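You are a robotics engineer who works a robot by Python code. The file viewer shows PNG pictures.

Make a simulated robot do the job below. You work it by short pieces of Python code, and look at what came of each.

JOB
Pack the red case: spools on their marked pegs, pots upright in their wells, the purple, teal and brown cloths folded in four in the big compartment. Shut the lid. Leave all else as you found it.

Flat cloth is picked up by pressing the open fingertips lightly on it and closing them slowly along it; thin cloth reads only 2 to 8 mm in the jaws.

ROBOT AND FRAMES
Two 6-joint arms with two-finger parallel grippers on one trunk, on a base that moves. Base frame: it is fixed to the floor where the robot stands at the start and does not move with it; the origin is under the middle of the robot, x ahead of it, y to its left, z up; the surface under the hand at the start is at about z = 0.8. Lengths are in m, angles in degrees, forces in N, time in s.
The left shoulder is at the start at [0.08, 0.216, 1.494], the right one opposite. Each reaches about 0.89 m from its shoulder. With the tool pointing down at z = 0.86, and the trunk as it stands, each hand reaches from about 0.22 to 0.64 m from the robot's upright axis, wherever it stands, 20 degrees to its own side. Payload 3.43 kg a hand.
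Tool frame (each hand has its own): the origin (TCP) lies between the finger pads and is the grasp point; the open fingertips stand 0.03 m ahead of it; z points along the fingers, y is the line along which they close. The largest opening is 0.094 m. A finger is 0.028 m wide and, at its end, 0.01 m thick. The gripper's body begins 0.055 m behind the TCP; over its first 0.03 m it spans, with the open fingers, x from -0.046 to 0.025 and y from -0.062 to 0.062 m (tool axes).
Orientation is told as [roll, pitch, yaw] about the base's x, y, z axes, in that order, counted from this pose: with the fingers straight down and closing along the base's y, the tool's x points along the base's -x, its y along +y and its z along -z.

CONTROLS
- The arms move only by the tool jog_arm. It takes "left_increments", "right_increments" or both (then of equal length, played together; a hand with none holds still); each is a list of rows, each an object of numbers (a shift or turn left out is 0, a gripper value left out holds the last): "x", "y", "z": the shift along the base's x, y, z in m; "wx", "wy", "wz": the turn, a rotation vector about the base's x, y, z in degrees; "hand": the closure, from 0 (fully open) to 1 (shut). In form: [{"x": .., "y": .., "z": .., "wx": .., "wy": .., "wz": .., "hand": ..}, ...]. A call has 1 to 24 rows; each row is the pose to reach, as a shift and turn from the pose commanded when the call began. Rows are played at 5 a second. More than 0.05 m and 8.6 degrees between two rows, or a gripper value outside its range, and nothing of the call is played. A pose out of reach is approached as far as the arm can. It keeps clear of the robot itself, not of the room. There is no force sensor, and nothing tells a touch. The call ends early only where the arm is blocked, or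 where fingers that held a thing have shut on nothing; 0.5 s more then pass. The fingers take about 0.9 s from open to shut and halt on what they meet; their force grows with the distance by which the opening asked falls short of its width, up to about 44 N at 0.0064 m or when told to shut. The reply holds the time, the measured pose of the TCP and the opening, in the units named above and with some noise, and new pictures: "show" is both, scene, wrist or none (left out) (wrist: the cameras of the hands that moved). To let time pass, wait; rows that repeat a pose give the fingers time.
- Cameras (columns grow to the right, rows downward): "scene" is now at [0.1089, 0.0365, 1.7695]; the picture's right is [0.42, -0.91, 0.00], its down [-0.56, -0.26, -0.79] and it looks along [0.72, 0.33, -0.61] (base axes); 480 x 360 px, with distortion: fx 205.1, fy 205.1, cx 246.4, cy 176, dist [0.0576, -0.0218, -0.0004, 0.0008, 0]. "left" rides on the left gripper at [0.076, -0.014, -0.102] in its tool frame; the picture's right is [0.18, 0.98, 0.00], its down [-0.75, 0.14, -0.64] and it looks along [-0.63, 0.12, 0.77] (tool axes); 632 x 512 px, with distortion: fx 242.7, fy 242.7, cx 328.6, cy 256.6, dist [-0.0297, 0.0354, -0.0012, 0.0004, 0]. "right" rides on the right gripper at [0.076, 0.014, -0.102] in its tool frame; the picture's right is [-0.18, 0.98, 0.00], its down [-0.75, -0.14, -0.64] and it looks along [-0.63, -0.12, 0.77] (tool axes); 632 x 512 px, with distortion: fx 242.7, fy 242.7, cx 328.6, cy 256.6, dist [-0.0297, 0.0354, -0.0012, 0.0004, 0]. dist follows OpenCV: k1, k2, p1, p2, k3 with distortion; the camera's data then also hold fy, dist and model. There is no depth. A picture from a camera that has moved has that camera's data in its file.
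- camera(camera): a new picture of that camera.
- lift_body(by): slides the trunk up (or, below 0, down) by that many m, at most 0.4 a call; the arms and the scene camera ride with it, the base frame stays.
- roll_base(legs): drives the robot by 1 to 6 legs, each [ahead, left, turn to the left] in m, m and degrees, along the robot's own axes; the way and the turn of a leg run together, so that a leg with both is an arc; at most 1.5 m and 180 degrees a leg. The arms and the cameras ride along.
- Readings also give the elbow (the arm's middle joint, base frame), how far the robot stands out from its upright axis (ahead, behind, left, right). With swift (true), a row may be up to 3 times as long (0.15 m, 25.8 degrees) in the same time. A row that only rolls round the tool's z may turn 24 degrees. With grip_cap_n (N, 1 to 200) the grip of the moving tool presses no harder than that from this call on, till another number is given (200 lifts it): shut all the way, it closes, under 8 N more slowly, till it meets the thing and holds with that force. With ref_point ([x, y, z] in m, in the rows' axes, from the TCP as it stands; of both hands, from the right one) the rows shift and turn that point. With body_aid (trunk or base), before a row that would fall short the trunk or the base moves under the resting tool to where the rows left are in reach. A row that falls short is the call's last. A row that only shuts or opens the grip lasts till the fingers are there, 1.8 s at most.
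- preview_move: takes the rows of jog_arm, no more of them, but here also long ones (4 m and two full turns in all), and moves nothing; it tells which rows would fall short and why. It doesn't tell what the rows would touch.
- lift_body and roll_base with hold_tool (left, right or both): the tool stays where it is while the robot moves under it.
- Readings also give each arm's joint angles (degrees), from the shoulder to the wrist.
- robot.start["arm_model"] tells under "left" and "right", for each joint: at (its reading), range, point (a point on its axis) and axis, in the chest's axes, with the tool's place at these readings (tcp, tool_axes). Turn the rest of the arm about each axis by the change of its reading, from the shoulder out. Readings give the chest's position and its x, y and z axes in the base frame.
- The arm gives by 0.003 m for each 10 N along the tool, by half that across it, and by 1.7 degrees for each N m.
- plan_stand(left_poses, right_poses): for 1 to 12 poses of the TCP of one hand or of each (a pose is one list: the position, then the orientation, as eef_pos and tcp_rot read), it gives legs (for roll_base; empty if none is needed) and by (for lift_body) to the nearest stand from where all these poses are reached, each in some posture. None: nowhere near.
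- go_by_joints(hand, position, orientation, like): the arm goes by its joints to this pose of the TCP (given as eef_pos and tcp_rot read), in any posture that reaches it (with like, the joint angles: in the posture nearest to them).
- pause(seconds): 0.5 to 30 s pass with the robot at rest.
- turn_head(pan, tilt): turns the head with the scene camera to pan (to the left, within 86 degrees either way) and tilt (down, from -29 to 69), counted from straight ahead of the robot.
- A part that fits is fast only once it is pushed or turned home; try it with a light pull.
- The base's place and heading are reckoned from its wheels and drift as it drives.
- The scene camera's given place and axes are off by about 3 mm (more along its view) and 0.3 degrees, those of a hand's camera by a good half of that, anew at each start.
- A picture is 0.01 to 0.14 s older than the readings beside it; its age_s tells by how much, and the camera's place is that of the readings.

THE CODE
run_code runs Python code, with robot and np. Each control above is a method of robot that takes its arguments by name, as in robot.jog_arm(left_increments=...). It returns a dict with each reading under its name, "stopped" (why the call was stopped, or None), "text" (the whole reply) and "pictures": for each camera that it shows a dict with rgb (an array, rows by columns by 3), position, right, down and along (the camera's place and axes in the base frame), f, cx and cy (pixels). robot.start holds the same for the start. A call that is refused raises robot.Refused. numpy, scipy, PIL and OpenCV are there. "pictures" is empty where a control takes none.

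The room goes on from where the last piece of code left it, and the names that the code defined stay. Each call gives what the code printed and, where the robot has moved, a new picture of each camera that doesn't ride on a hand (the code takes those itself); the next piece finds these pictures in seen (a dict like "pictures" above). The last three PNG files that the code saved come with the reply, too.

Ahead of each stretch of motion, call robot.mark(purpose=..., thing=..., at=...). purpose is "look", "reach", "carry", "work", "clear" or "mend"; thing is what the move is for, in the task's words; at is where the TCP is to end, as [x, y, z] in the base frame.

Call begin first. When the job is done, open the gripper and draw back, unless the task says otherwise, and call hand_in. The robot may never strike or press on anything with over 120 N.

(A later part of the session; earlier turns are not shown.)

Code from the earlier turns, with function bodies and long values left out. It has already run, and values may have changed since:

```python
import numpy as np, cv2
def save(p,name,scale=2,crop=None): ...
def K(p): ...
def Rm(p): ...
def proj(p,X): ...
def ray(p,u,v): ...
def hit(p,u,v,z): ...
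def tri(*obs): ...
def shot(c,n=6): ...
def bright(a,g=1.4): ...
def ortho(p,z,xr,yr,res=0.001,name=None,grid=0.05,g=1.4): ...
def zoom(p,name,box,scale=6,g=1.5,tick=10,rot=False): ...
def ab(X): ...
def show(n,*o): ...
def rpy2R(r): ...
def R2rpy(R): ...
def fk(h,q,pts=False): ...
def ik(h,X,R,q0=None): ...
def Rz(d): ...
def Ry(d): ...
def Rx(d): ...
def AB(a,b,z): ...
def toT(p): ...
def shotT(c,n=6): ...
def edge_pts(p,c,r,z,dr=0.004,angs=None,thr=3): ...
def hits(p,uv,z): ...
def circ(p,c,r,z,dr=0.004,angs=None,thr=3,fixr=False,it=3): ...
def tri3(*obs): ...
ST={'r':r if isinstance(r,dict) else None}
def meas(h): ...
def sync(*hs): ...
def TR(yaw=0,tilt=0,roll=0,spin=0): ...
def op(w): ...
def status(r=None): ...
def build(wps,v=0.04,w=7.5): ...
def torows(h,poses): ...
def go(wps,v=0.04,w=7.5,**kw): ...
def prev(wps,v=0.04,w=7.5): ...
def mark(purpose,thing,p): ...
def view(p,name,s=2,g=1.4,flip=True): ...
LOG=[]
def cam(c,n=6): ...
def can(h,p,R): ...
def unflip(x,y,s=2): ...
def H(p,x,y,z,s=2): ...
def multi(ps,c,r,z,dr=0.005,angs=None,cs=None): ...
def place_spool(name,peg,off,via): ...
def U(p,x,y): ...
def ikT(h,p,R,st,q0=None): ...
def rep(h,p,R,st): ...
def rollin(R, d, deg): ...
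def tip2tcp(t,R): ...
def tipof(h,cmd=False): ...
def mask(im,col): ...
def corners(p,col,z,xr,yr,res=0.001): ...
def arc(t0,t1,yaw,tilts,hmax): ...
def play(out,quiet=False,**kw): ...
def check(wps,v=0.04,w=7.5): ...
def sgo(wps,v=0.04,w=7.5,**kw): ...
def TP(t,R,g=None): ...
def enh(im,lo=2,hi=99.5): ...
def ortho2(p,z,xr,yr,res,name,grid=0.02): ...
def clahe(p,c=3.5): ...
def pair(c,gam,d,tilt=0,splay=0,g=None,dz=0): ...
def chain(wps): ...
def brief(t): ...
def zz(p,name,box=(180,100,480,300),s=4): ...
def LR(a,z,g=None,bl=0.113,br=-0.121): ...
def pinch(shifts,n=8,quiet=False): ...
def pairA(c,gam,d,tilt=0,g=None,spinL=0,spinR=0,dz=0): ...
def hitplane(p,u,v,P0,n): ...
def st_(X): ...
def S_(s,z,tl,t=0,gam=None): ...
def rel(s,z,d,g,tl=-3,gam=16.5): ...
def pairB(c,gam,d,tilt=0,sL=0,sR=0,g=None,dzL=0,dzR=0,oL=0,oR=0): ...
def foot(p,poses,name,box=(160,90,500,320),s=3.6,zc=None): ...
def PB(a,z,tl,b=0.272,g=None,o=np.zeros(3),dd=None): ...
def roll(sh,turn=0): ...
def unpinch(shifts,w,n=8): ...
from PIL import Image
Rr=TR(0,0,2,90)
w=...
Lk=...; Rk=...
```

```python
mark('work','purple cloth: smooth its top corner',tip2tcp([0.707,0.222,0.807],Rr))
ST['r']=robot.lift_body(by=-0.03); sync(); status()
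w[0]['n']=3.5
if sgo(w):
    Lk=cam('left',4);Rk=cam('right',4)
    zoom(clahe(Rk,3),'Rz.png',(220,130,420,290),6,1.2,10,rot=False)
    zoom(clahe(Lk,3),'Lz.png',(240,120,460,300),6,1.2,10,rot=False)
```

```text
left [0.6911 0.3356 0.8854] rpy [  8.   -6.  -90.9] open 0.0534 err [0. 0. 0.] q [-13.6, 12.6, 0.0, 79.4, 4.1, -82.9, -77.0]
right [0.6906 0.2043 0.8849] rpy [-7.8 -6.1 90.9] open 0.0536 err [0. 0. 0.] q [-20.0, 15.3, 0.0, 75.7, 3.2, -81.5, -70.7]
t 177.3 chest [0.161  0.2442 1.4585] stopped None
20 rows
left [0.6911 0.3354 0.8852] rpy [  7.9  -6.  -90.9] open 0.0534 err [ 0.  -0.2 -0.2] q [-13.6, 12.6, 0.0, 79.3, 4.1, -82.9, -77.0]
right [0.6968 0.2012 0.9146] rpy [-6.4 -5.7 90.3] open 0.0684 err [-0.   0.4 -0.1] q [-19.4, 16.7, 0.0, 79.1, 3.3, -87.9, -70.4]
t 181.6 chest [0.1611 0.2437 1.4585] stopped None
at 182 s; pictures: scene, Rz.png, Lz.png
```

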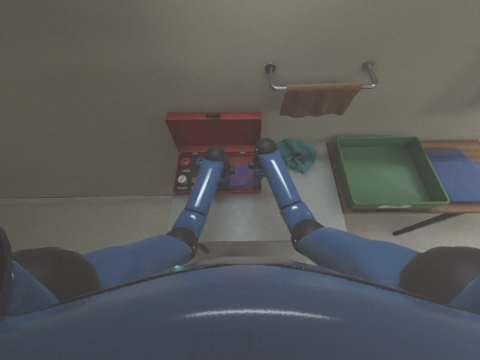

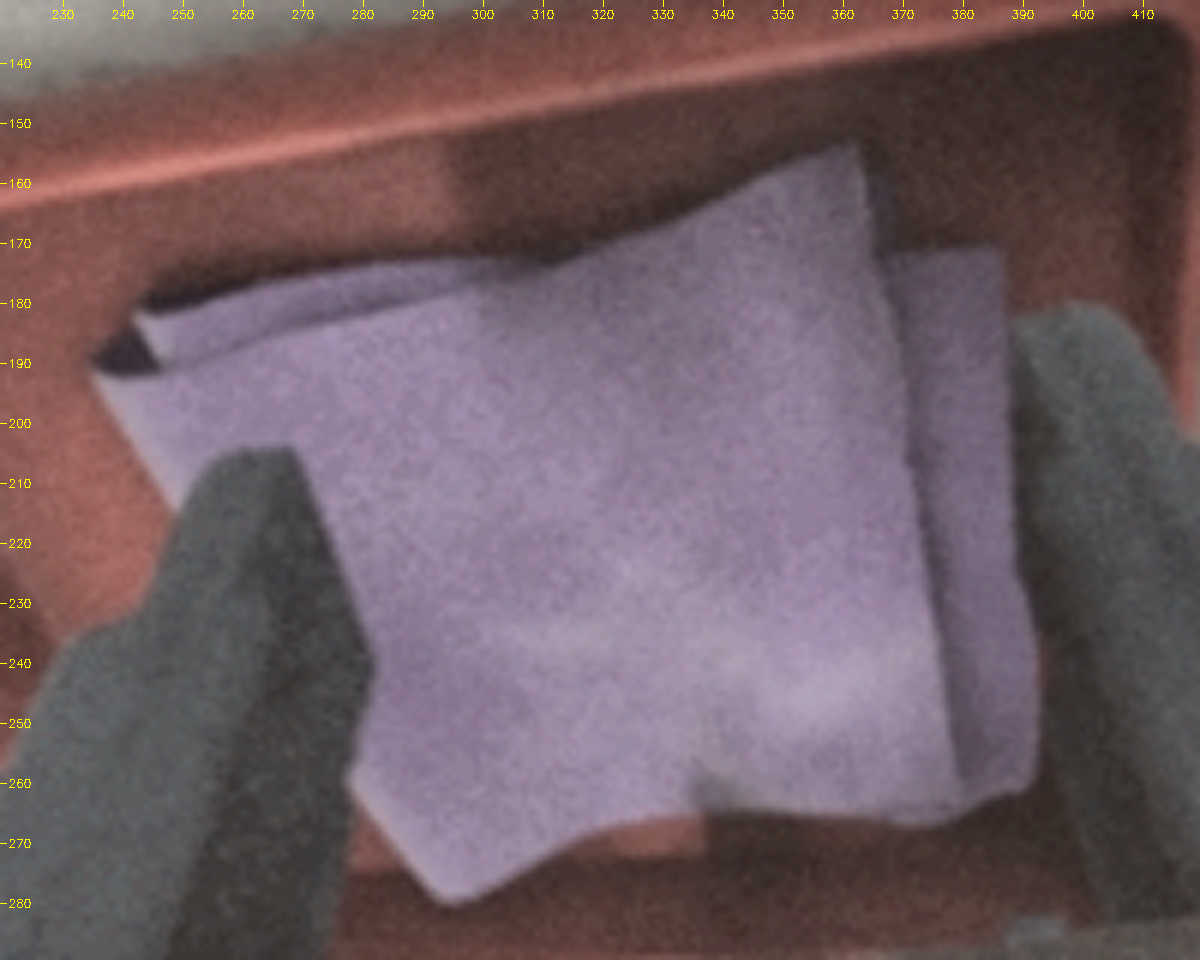

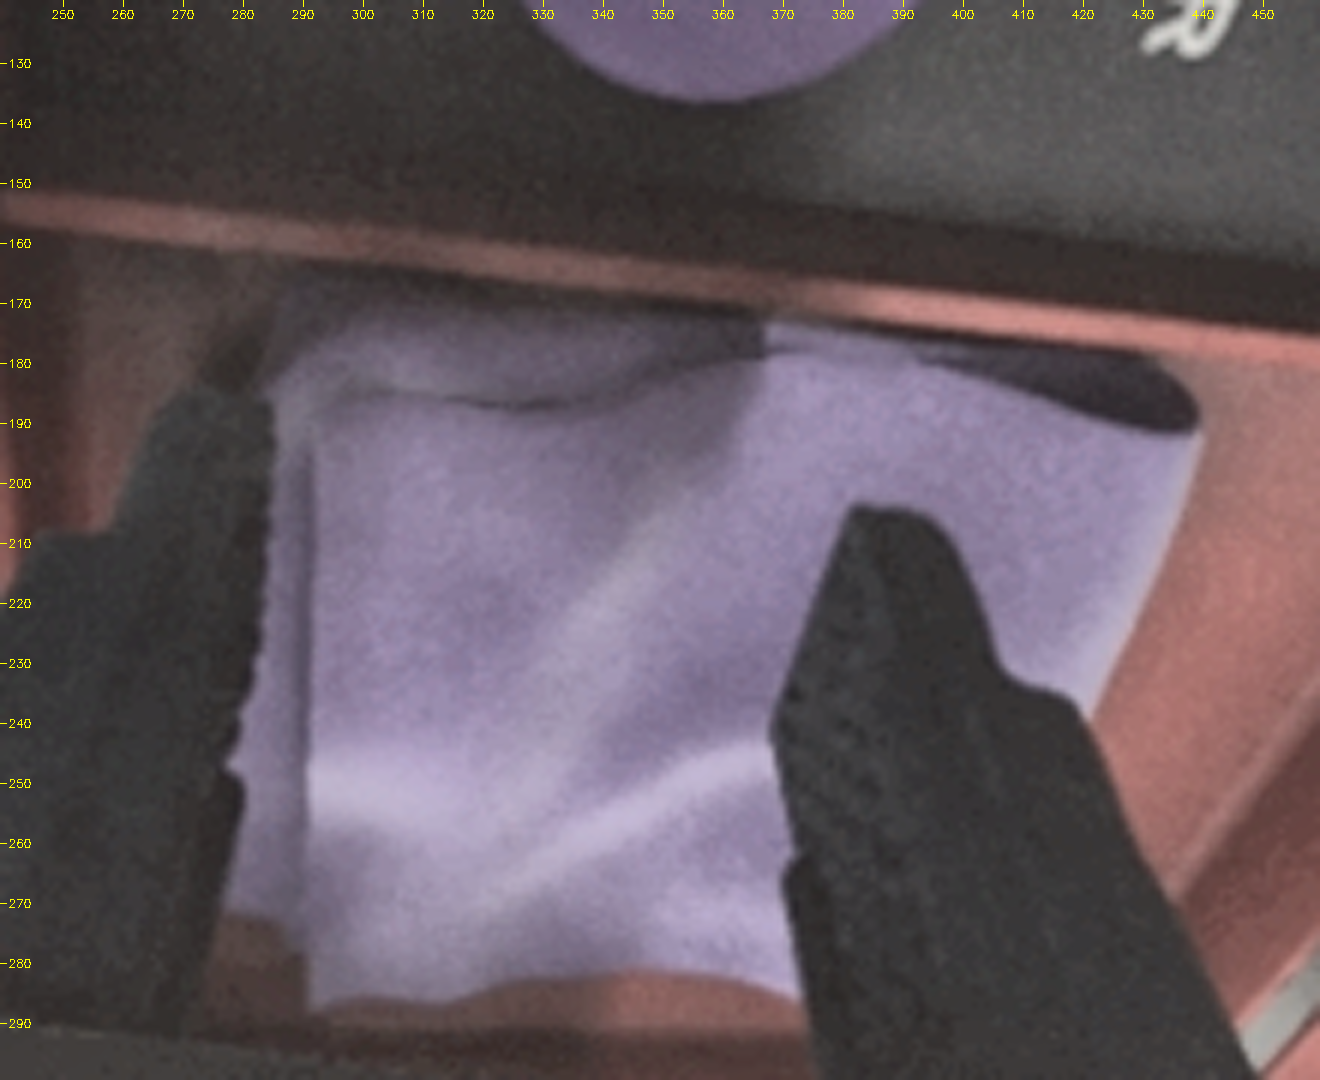

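```python
print(type(LOG),len(LOG)); 
x=LOG[0]; print(type(x), x.keys() if isinstance(x,dict) else [type(y) for y in x])
def tealmask(rgb):
    hsv=cv2.cvtColor(rgb,cv2.COLOR_RGB2HSV); return (hsv[...,0]>75)&(hsv[...,0]<98)&(hsv[...,1]>50)
res=[]
for i,x in enumerate(LOG):
    p=x if isinstance(x,dict) else [y for y in x if isinstance(y,dict)][0]
    m=tealmask(p['rgb']); uv=proj(p,np.array([0.83,-0.01,0.82]))
    if m.sum()>1500: print(i,m.sum(),p['position'],uv.round())
```

```text
<class 'list'> 116
<class 'dict'> dict_keys(['position', 'right', 'down', 'along', 'f', 'cx', 'cy', 'fy', 'dist', 'model', 'age_s', 'rgb', 'tcp', 'open', 'name', 'i'])
16 1678 [0.4473 0.225  0.9267] [113. 349.]
17 1712 [0.4476 0.2249 0.927 ] [112. 349.]
24 7562 [0.6294 0.1179 0.9828] [171. 241.]
25 10060 [0.6431 0.1196 0.936 ] [138. 269.]
26 9870 [0.6428 0.1209 0.9361] [140. 271.]
28 4073 [ 0.6517 -0.0729  0.993 ] [420. 228.]
31 3479 [ 0.6612 -0.0749  0.9432] [438. 259.]
33 4278 [ 0.6609 -0.075   0.9439] [438. 259.]
66 1640 [0.4572 0.1888 0.9399] [657. 382.]
79 4962 [0.5533 0.064  0.9992] [165. 242.]
82 1914 [0.4995 0.0463 0.9651] [147. 380.]
85 2268 [0.4723 0.0749 0.9978] [146. 335.]
92 2541 [0.5262 0.2199 1.182 ] [352. 174.]
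93 4386 [ 0.5253 -0.0503  1.1828] [273.  62.]
at 182 s; pictures: none, as the robot has not moved
```

```python
def crop(p,mf,pad=15,size=620,c=3):
    m=mf(p['rgb']).astype(np.uint8); n,lab,stt,_=cv2.connectedComponentsWithStats(cv2.morphologyEx(m,cv2.MORPH_OPEN,np.ones((3,3),np.uint8))); k=1+np.argmax(stt[1:,4]); x,y,w_,h_=stt[k,:4]
    s=max(w_,h_)+2*pad; x0=int(np.clip(x+w_/2-s/2,0,p['rgb'].shape[1]-s)); y0=int(np.clip(y+h_/2-s/2,0,p['rgb'].shape[0]-s))
    return (x0,y0,x0+s,y0+s)
ims=[]
for i in [24,25,28,79,92,93]:
    p=LOG[i]; b=crop(p,tealmask); im=bright(clahe(p,3)['rgb'][b[1]:b[3],b[0]:b[2]],1.3)[::-1,::-1]
    im=cv2.resize(im,(600,600),interpolation=cv2.INTER_CUBIC); cv2.putText(im,str(i),(5,20),0,0.7,(255,255,0),2); ims.append(im)
Image.fromarray(np.vstack([np.hstack(ims[:3]),np.hstack(ims[3:])])).save('T.png')
ortho2(LOG[92],0.812,(0.70,0.96),(-0.15,0.13),0.0003,'o92.png')
ortho2(LOG[24],0.812,(0.70,0.96),(-0.15,0.13),0.0003,'o24.png')
```

```text
at 182 s; pictures: T.png, o92.png, o24.png
```

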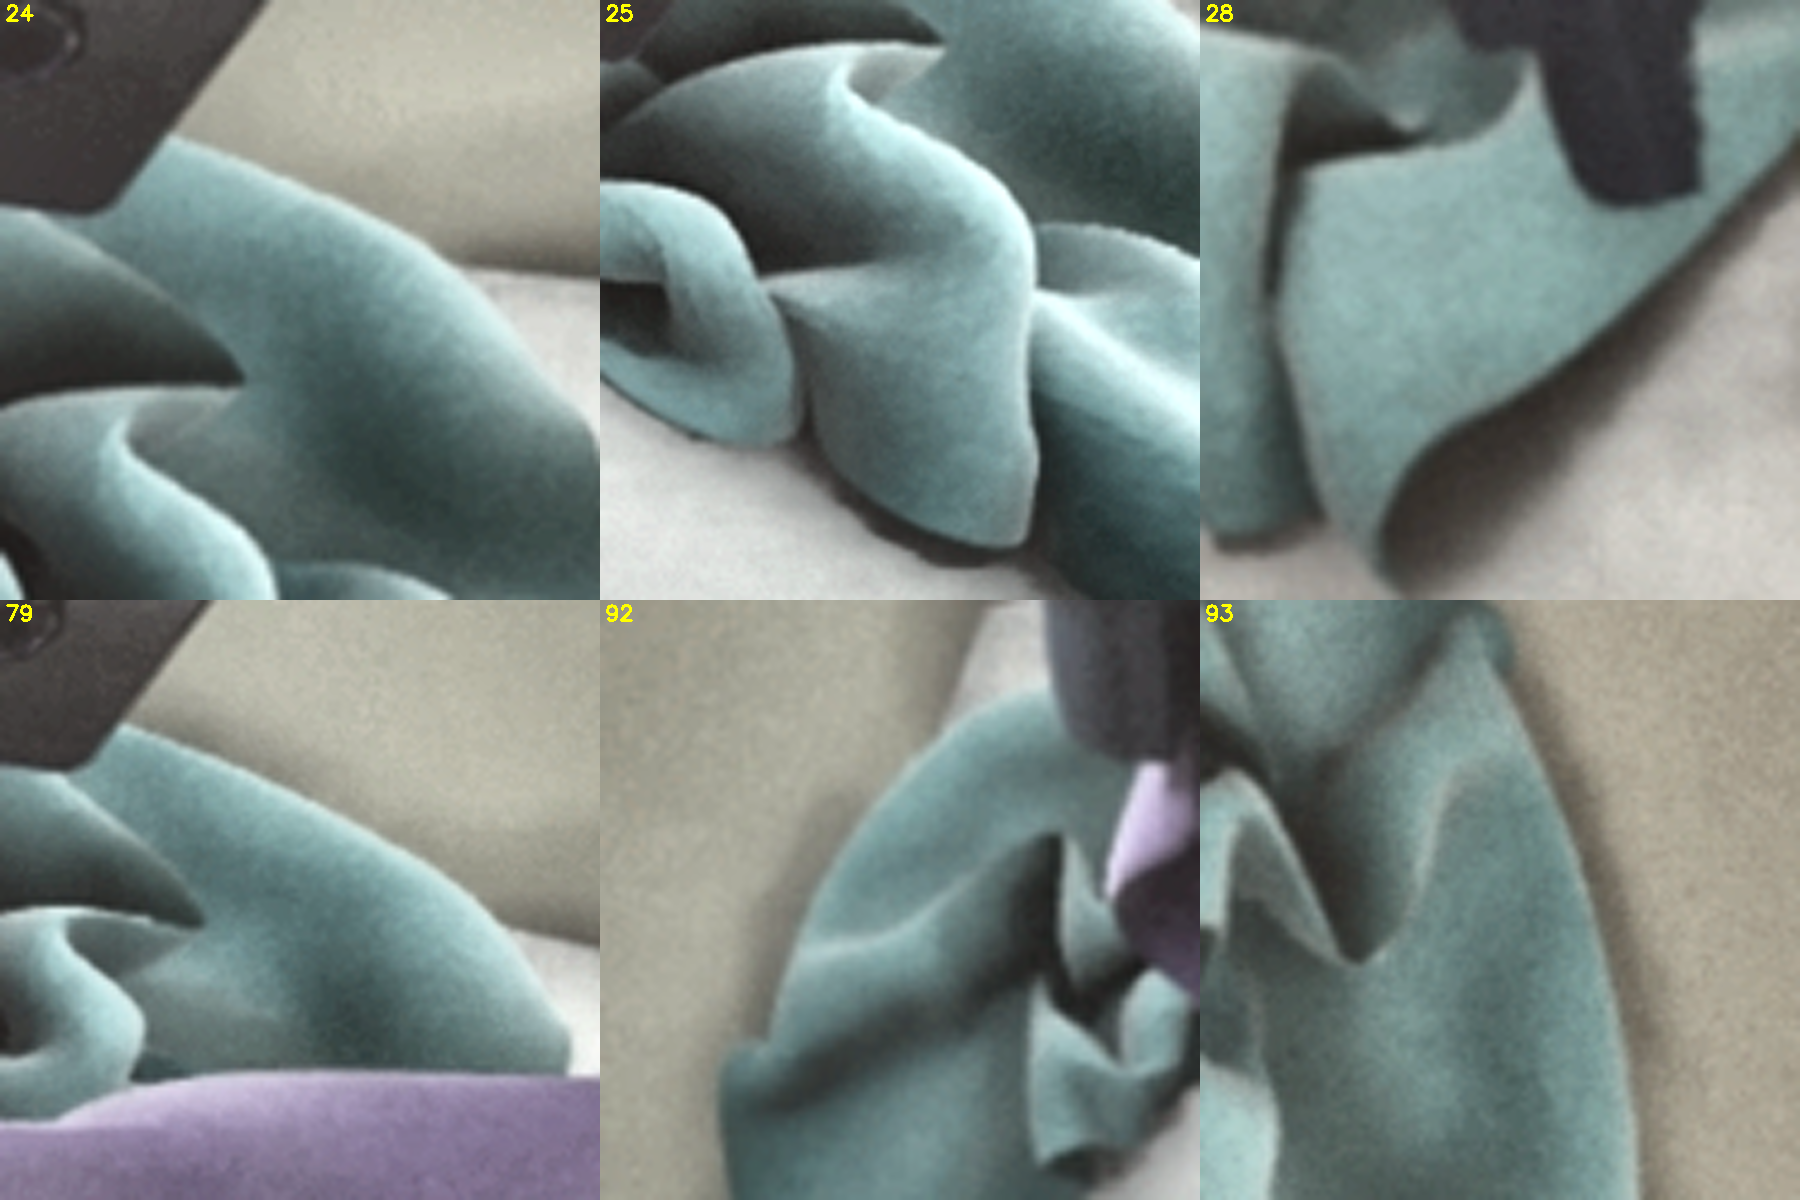

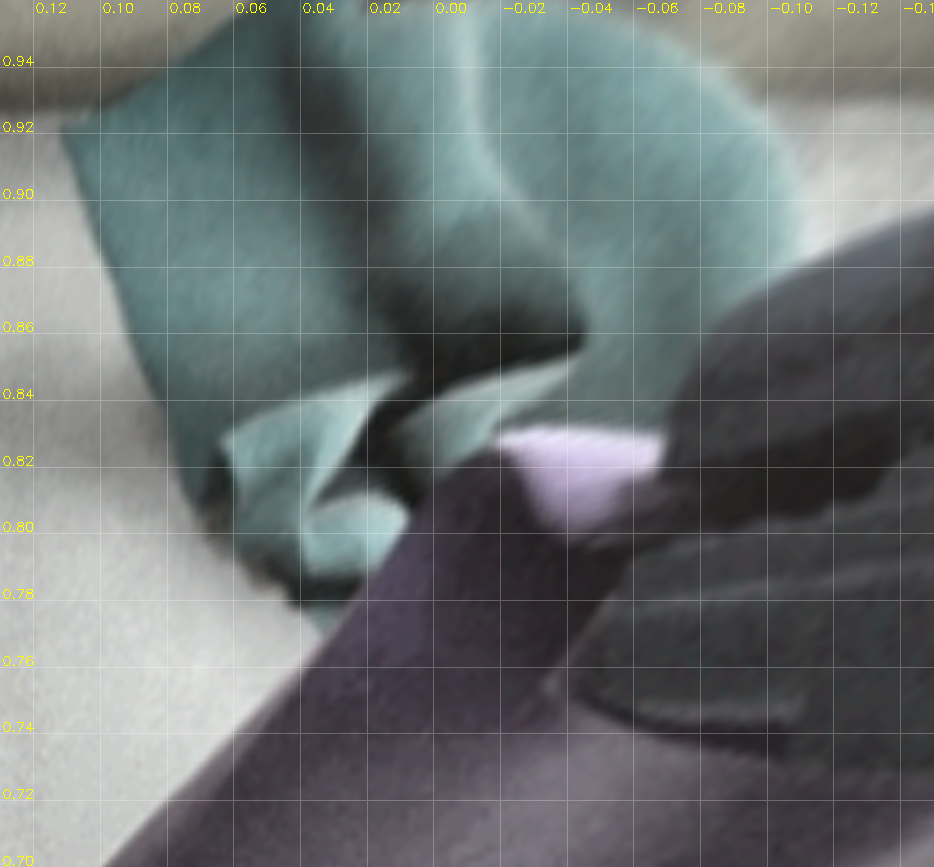

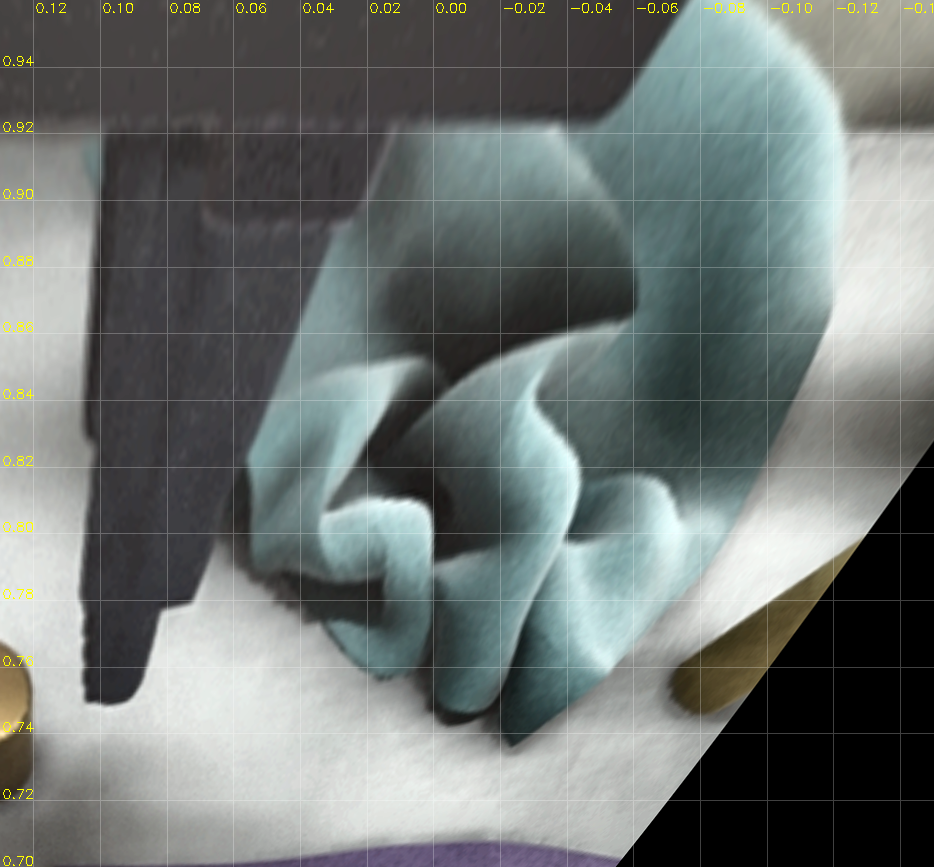

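```python
mark('reach','teal cloth',[0.76,0.0,0.95])
w=[{'left':TP([0.70,0.325,0.905],TR(0,12,-6,-90),op(0.058)),'right':TP([0.715,0.17,0.905],TR(0,11,6,90),op(0.068)),'n':2},
   {'left':TP([0.755,0.285,0.925],TR(0,22,-3,-90),op(0.07)),'right':TP([0.77,0.12,0.925],TR(0,22,3,90),op(0.07)),'n':3}]
print(check(w))
# clearance of the left hand to the lid
p,R,_=w[1]['left']
print([ (p+R@np.array([x,y,z])).round(3) for x,y,z in [(0,.055,.03),(0,-.055,.03),(0,.062,-.055),(0,-.062,-.055)]])
if sgo(w):
    roll([0.0,-0.195,0])
    Lk=cam('left',4);Rk=cam('right',4);Sk=cam('scene',4)
    view(Lk,'L.png');view(Rk,'R.png')
```

```text
True
[array([0.806, 0.285, 0.946]), array([0.704, 0.285, 0.904]), array([0.781, 0.289, 1.027]), array([0.666, 0.289, 0.98 ])]
5 rows
left [0.7442 0.2858 0.9524] rpy [ 22.1  -2.6 -91.3] open 0.0696 err [ 0.4 -0.8 -0.4] q [-21.0, 16.3, 0.0, 84.2, -5.1, -78.9, -69.7]
right [0.7589 0.1184 0.9526] rpy [-22.3  -2.8  91. ] open 0.0684 err [ 0.1 -0.  -0.2] q [-10.3, 14.8, 0.0, 86.3, -1.0, -78.6, -80.2]
t 183.1 chest [0.1614 0.2438 1.4585] stopped None
left [0.7441 0.0929 0.9521] rpy [ 22.1  -2.6 -91.3] open 0.0696 err [0. 0. 0.] q [-20.9, 16.2, 0.0, 84.3, -5.1, -78.8, -69.8]
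right [ 0.7592 -0.0746  0.9522] rpy [-22.3  -2.8  91. ] open 0.0684 err [0. 0. 0.] q [-10.3, 14.8, 0.0, 86.2, -1.0, -78.6, -80.2]
t 185.4 chest [0.1618 0.0503 1.4585] stopped None
[0.134, 0.0977, 18.3]
at 185 s; pictures: scene, L.png, R.png
```

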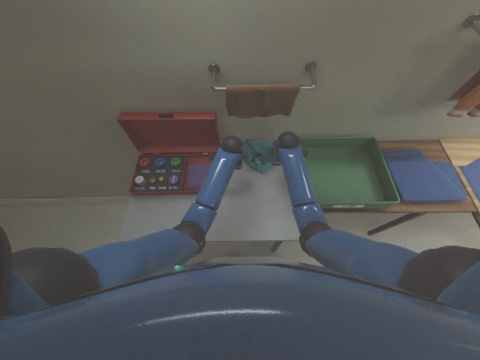

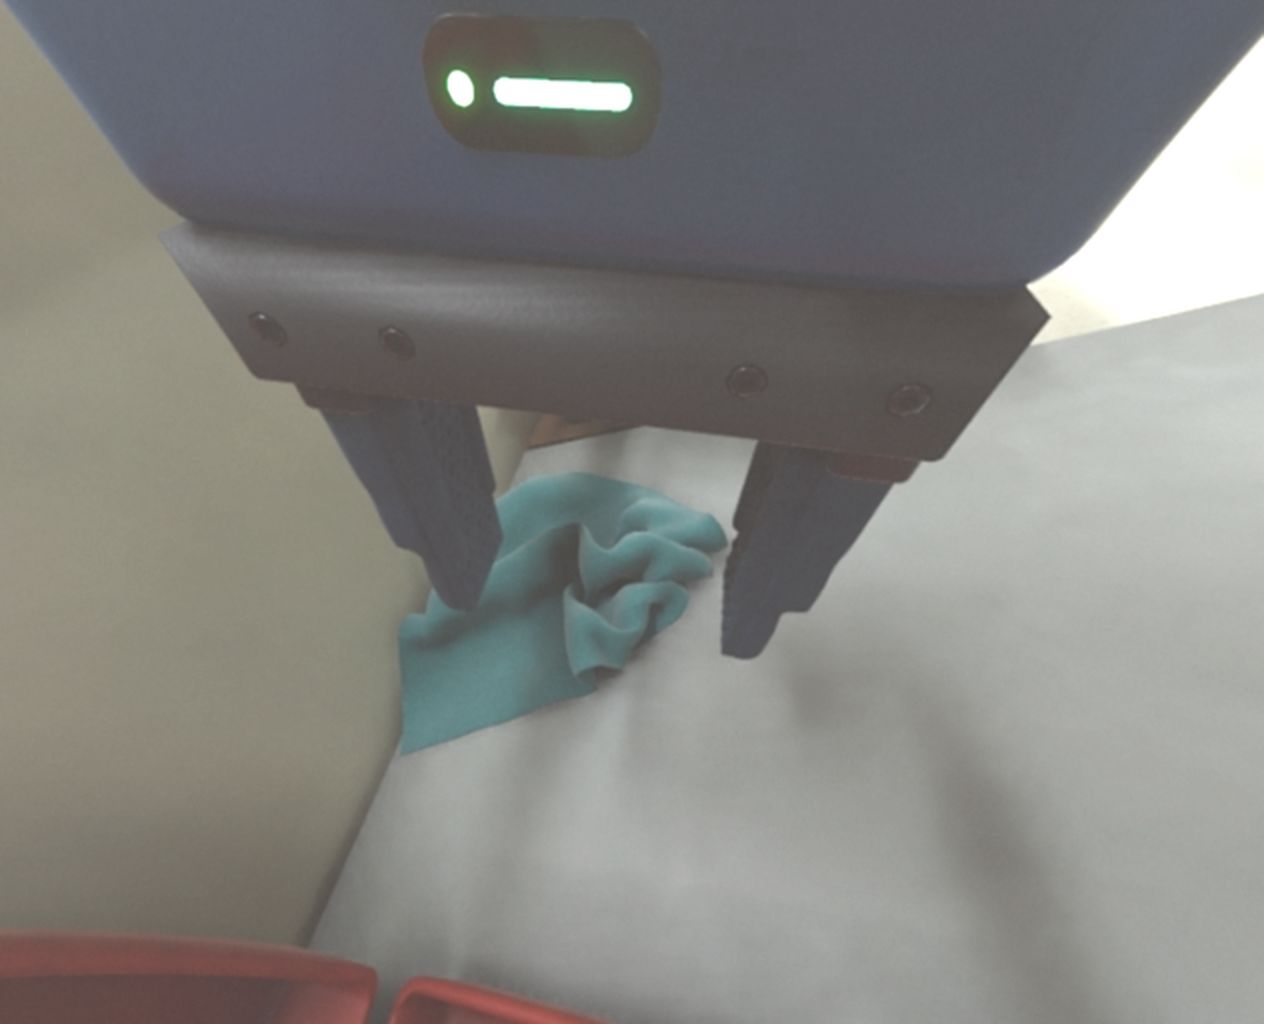

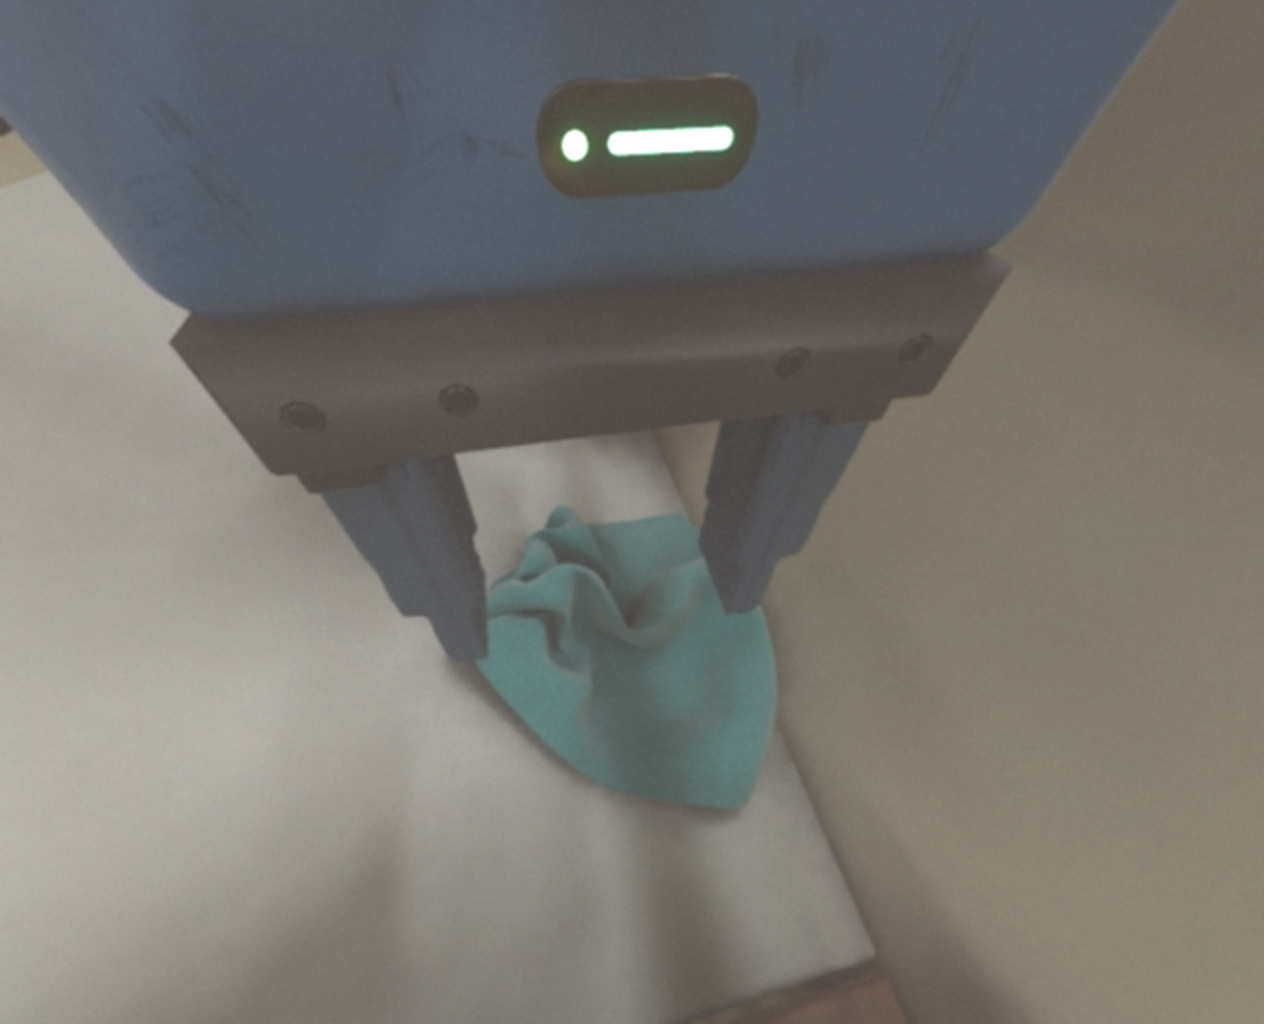

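```python
Lk=cam('left',8);Rk=cam('right',8)
zoom(clahe(Rk,3),'Rz.png',(230,95,405,270),7,1.2,10,rot=False)
zoom(clahe(Lk,3),'Lz.png',(255,120,445,290),7,1.2,10,rot=False)
zoom(clahe(cam('scene',8),3),'Sz.png',(225,125,295,185),14,1.2,10,rot=False)
```

```text
at 185 s; pictures: Rz.png, Lz.png, Sz.png
```

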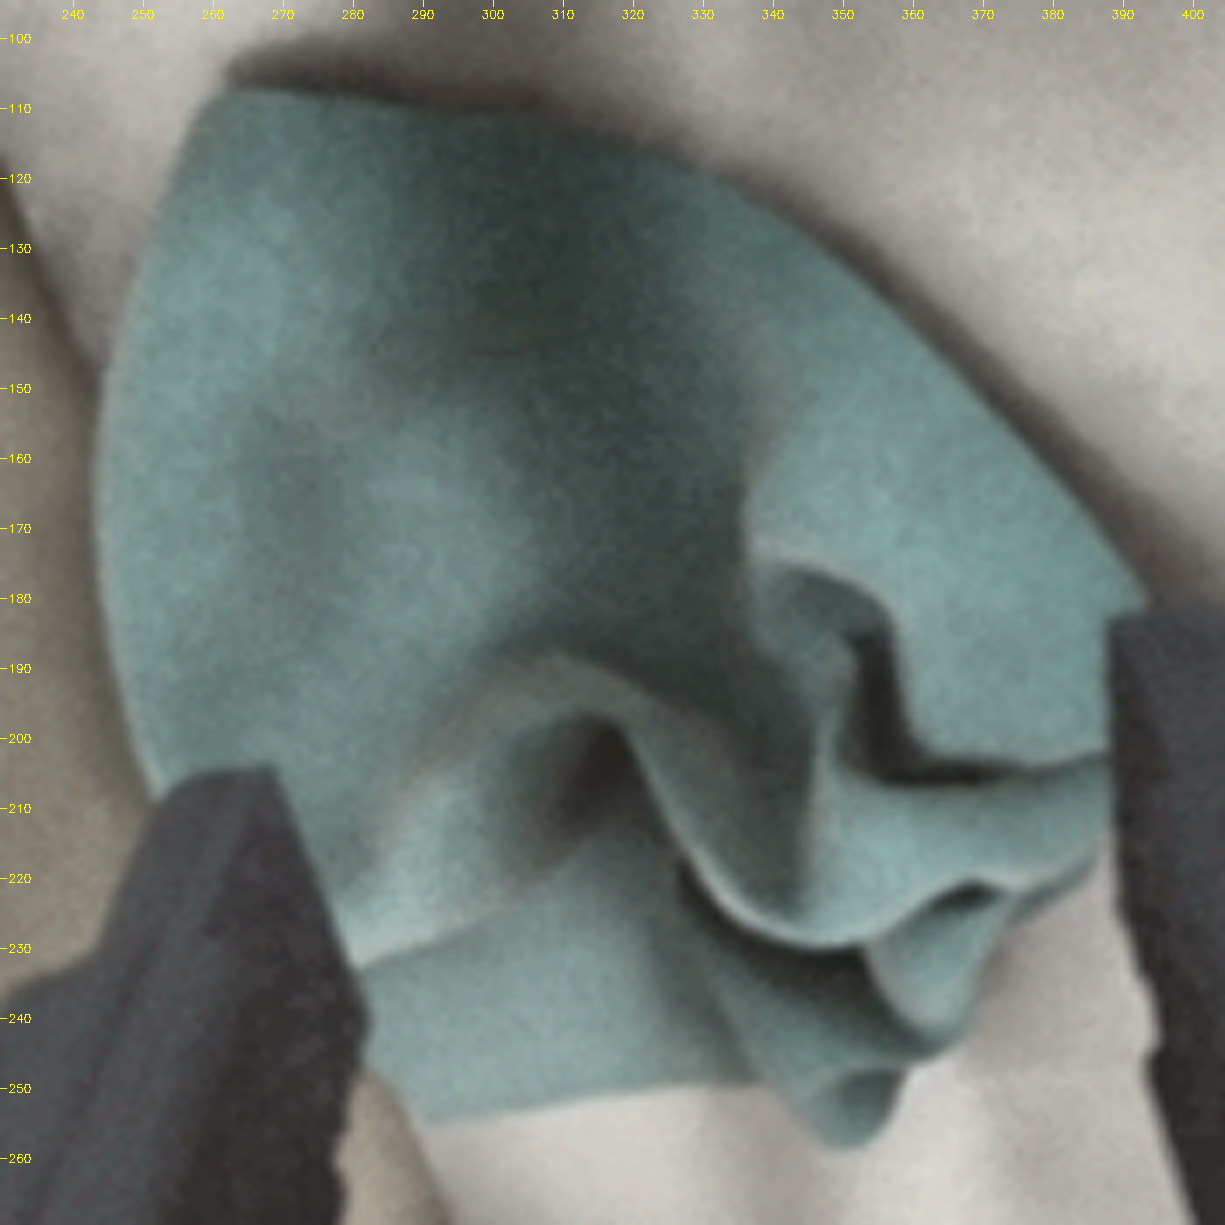

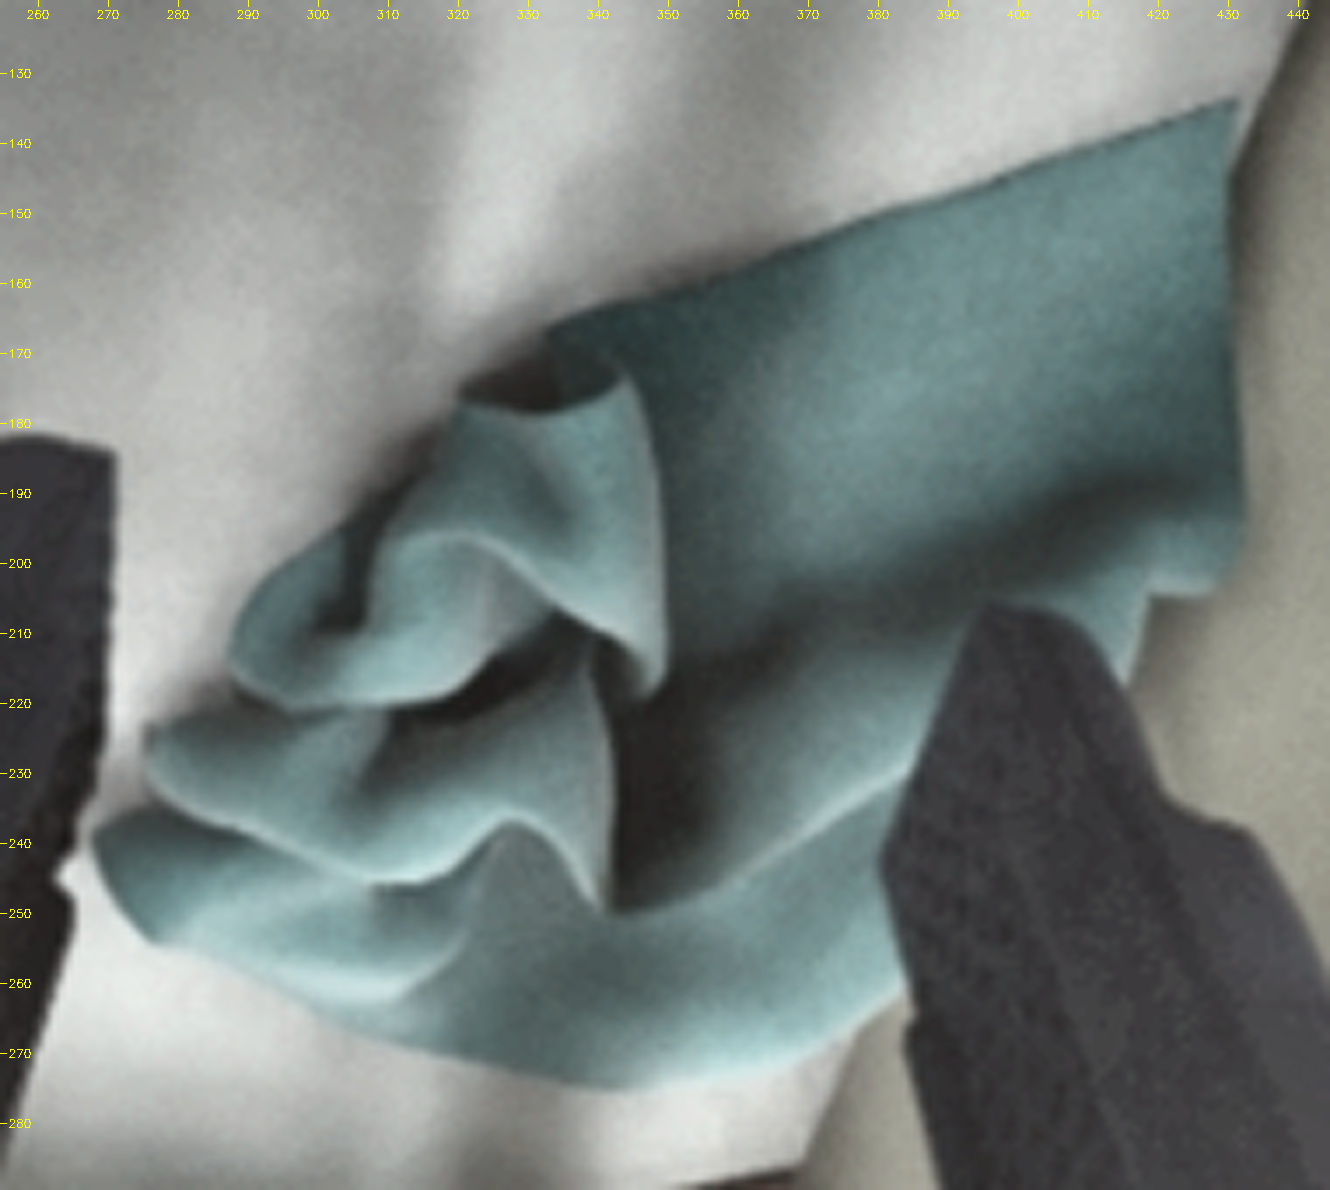

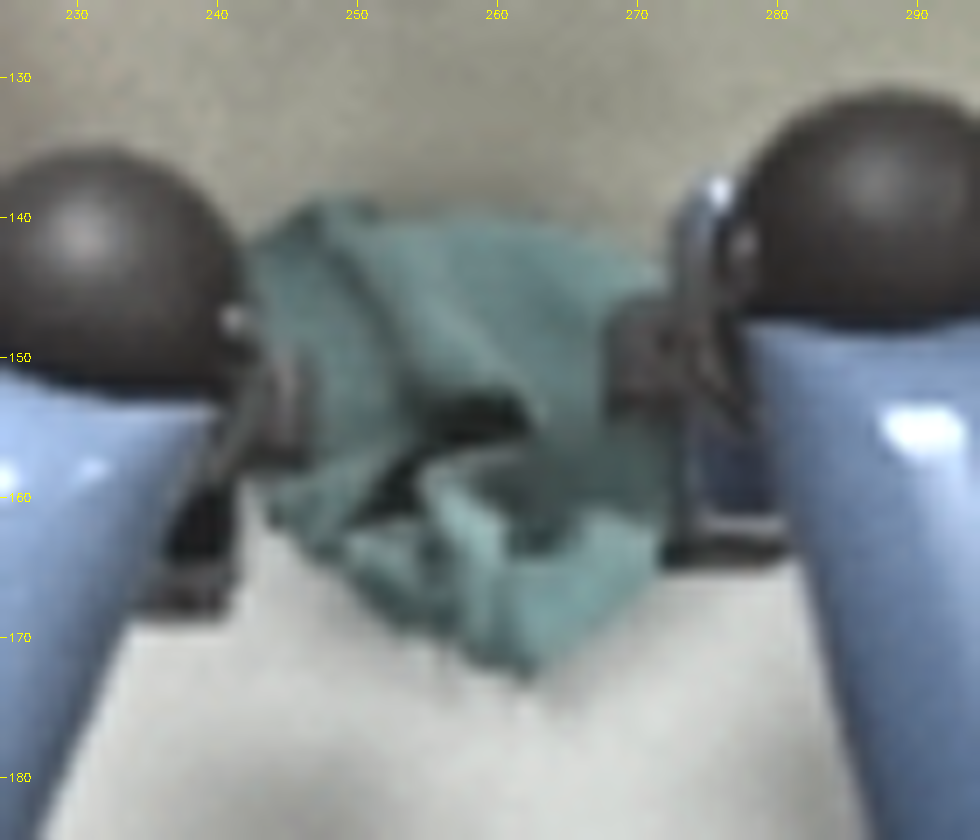

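```python
X0=hit(Rk,261,107.5,0.812); print(X0,hit(Lk,431.5,133,0.804),hit(Rk,291,255,0.804),tri((Lk,431.5,133),(Rk,291,255)))
ims=[]
for i in [24,25,79,82,85,93,92,28]:
    p=LOG[i]; u,v=proj(p,X0).round().astype(int); print(i,u,v,p['position'])
    if 30<u<600 and 30<v<480:
        q=clahe(p,3); zoom(q,'tmp.png',(u-30,v-30,u+30,v+30),8,1.2,10); ims.append(np.array(Image.open('tmp.png')))
zoom(clahe(Rk,3),'tmp.png',(231,80,291,140),8,1.2,10); ims.append(np.array(Image.open('tmp.png')))
while len(ims)%3: ims.append(np.zeros_like(ims[0]))
Image.fromarray(np.vstack([np.hstack(ims[k:k+3]) for k in range(0,len(ims),3)])).save('T.png')
ortho2(Rk,0.815,(0.70,0.96),(-0.15,0.13),0.0003,'oR.png');ortho2(Lk,0.815,(0.70,0.96),(-0.15,0.13),0.0003,'oL.png')
```

```text
[ 0.879  -0.1154  0.812 ] [0.9302 0.1109 0.804 ] [0.9216 0.0997 0.804 ] (array([0.9321, 0.1096, 0.7975]), [0.0033394258504667687, 0.003339425850467087])
24 86 251 [0.6294 0.1179 0.9828]
25 36 278 [0.6431 0.1196 0.936 ]
79 62 230 [0.5533 0.064  0.9992]
82 33 378 [0.4995 0.0463 0.9651]
85 53 330 [0.4723 0.0749 0.9978]
93 215 -50 [ 0.5253 -0.0503  1.1828]
92 356 210 [0.5262 0.2199 1.182 ]
28 325 266 [ 0.6517 -0.0729  0.993 ]
at 185 s; pictures: T.png, oR.png, oL.png
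```

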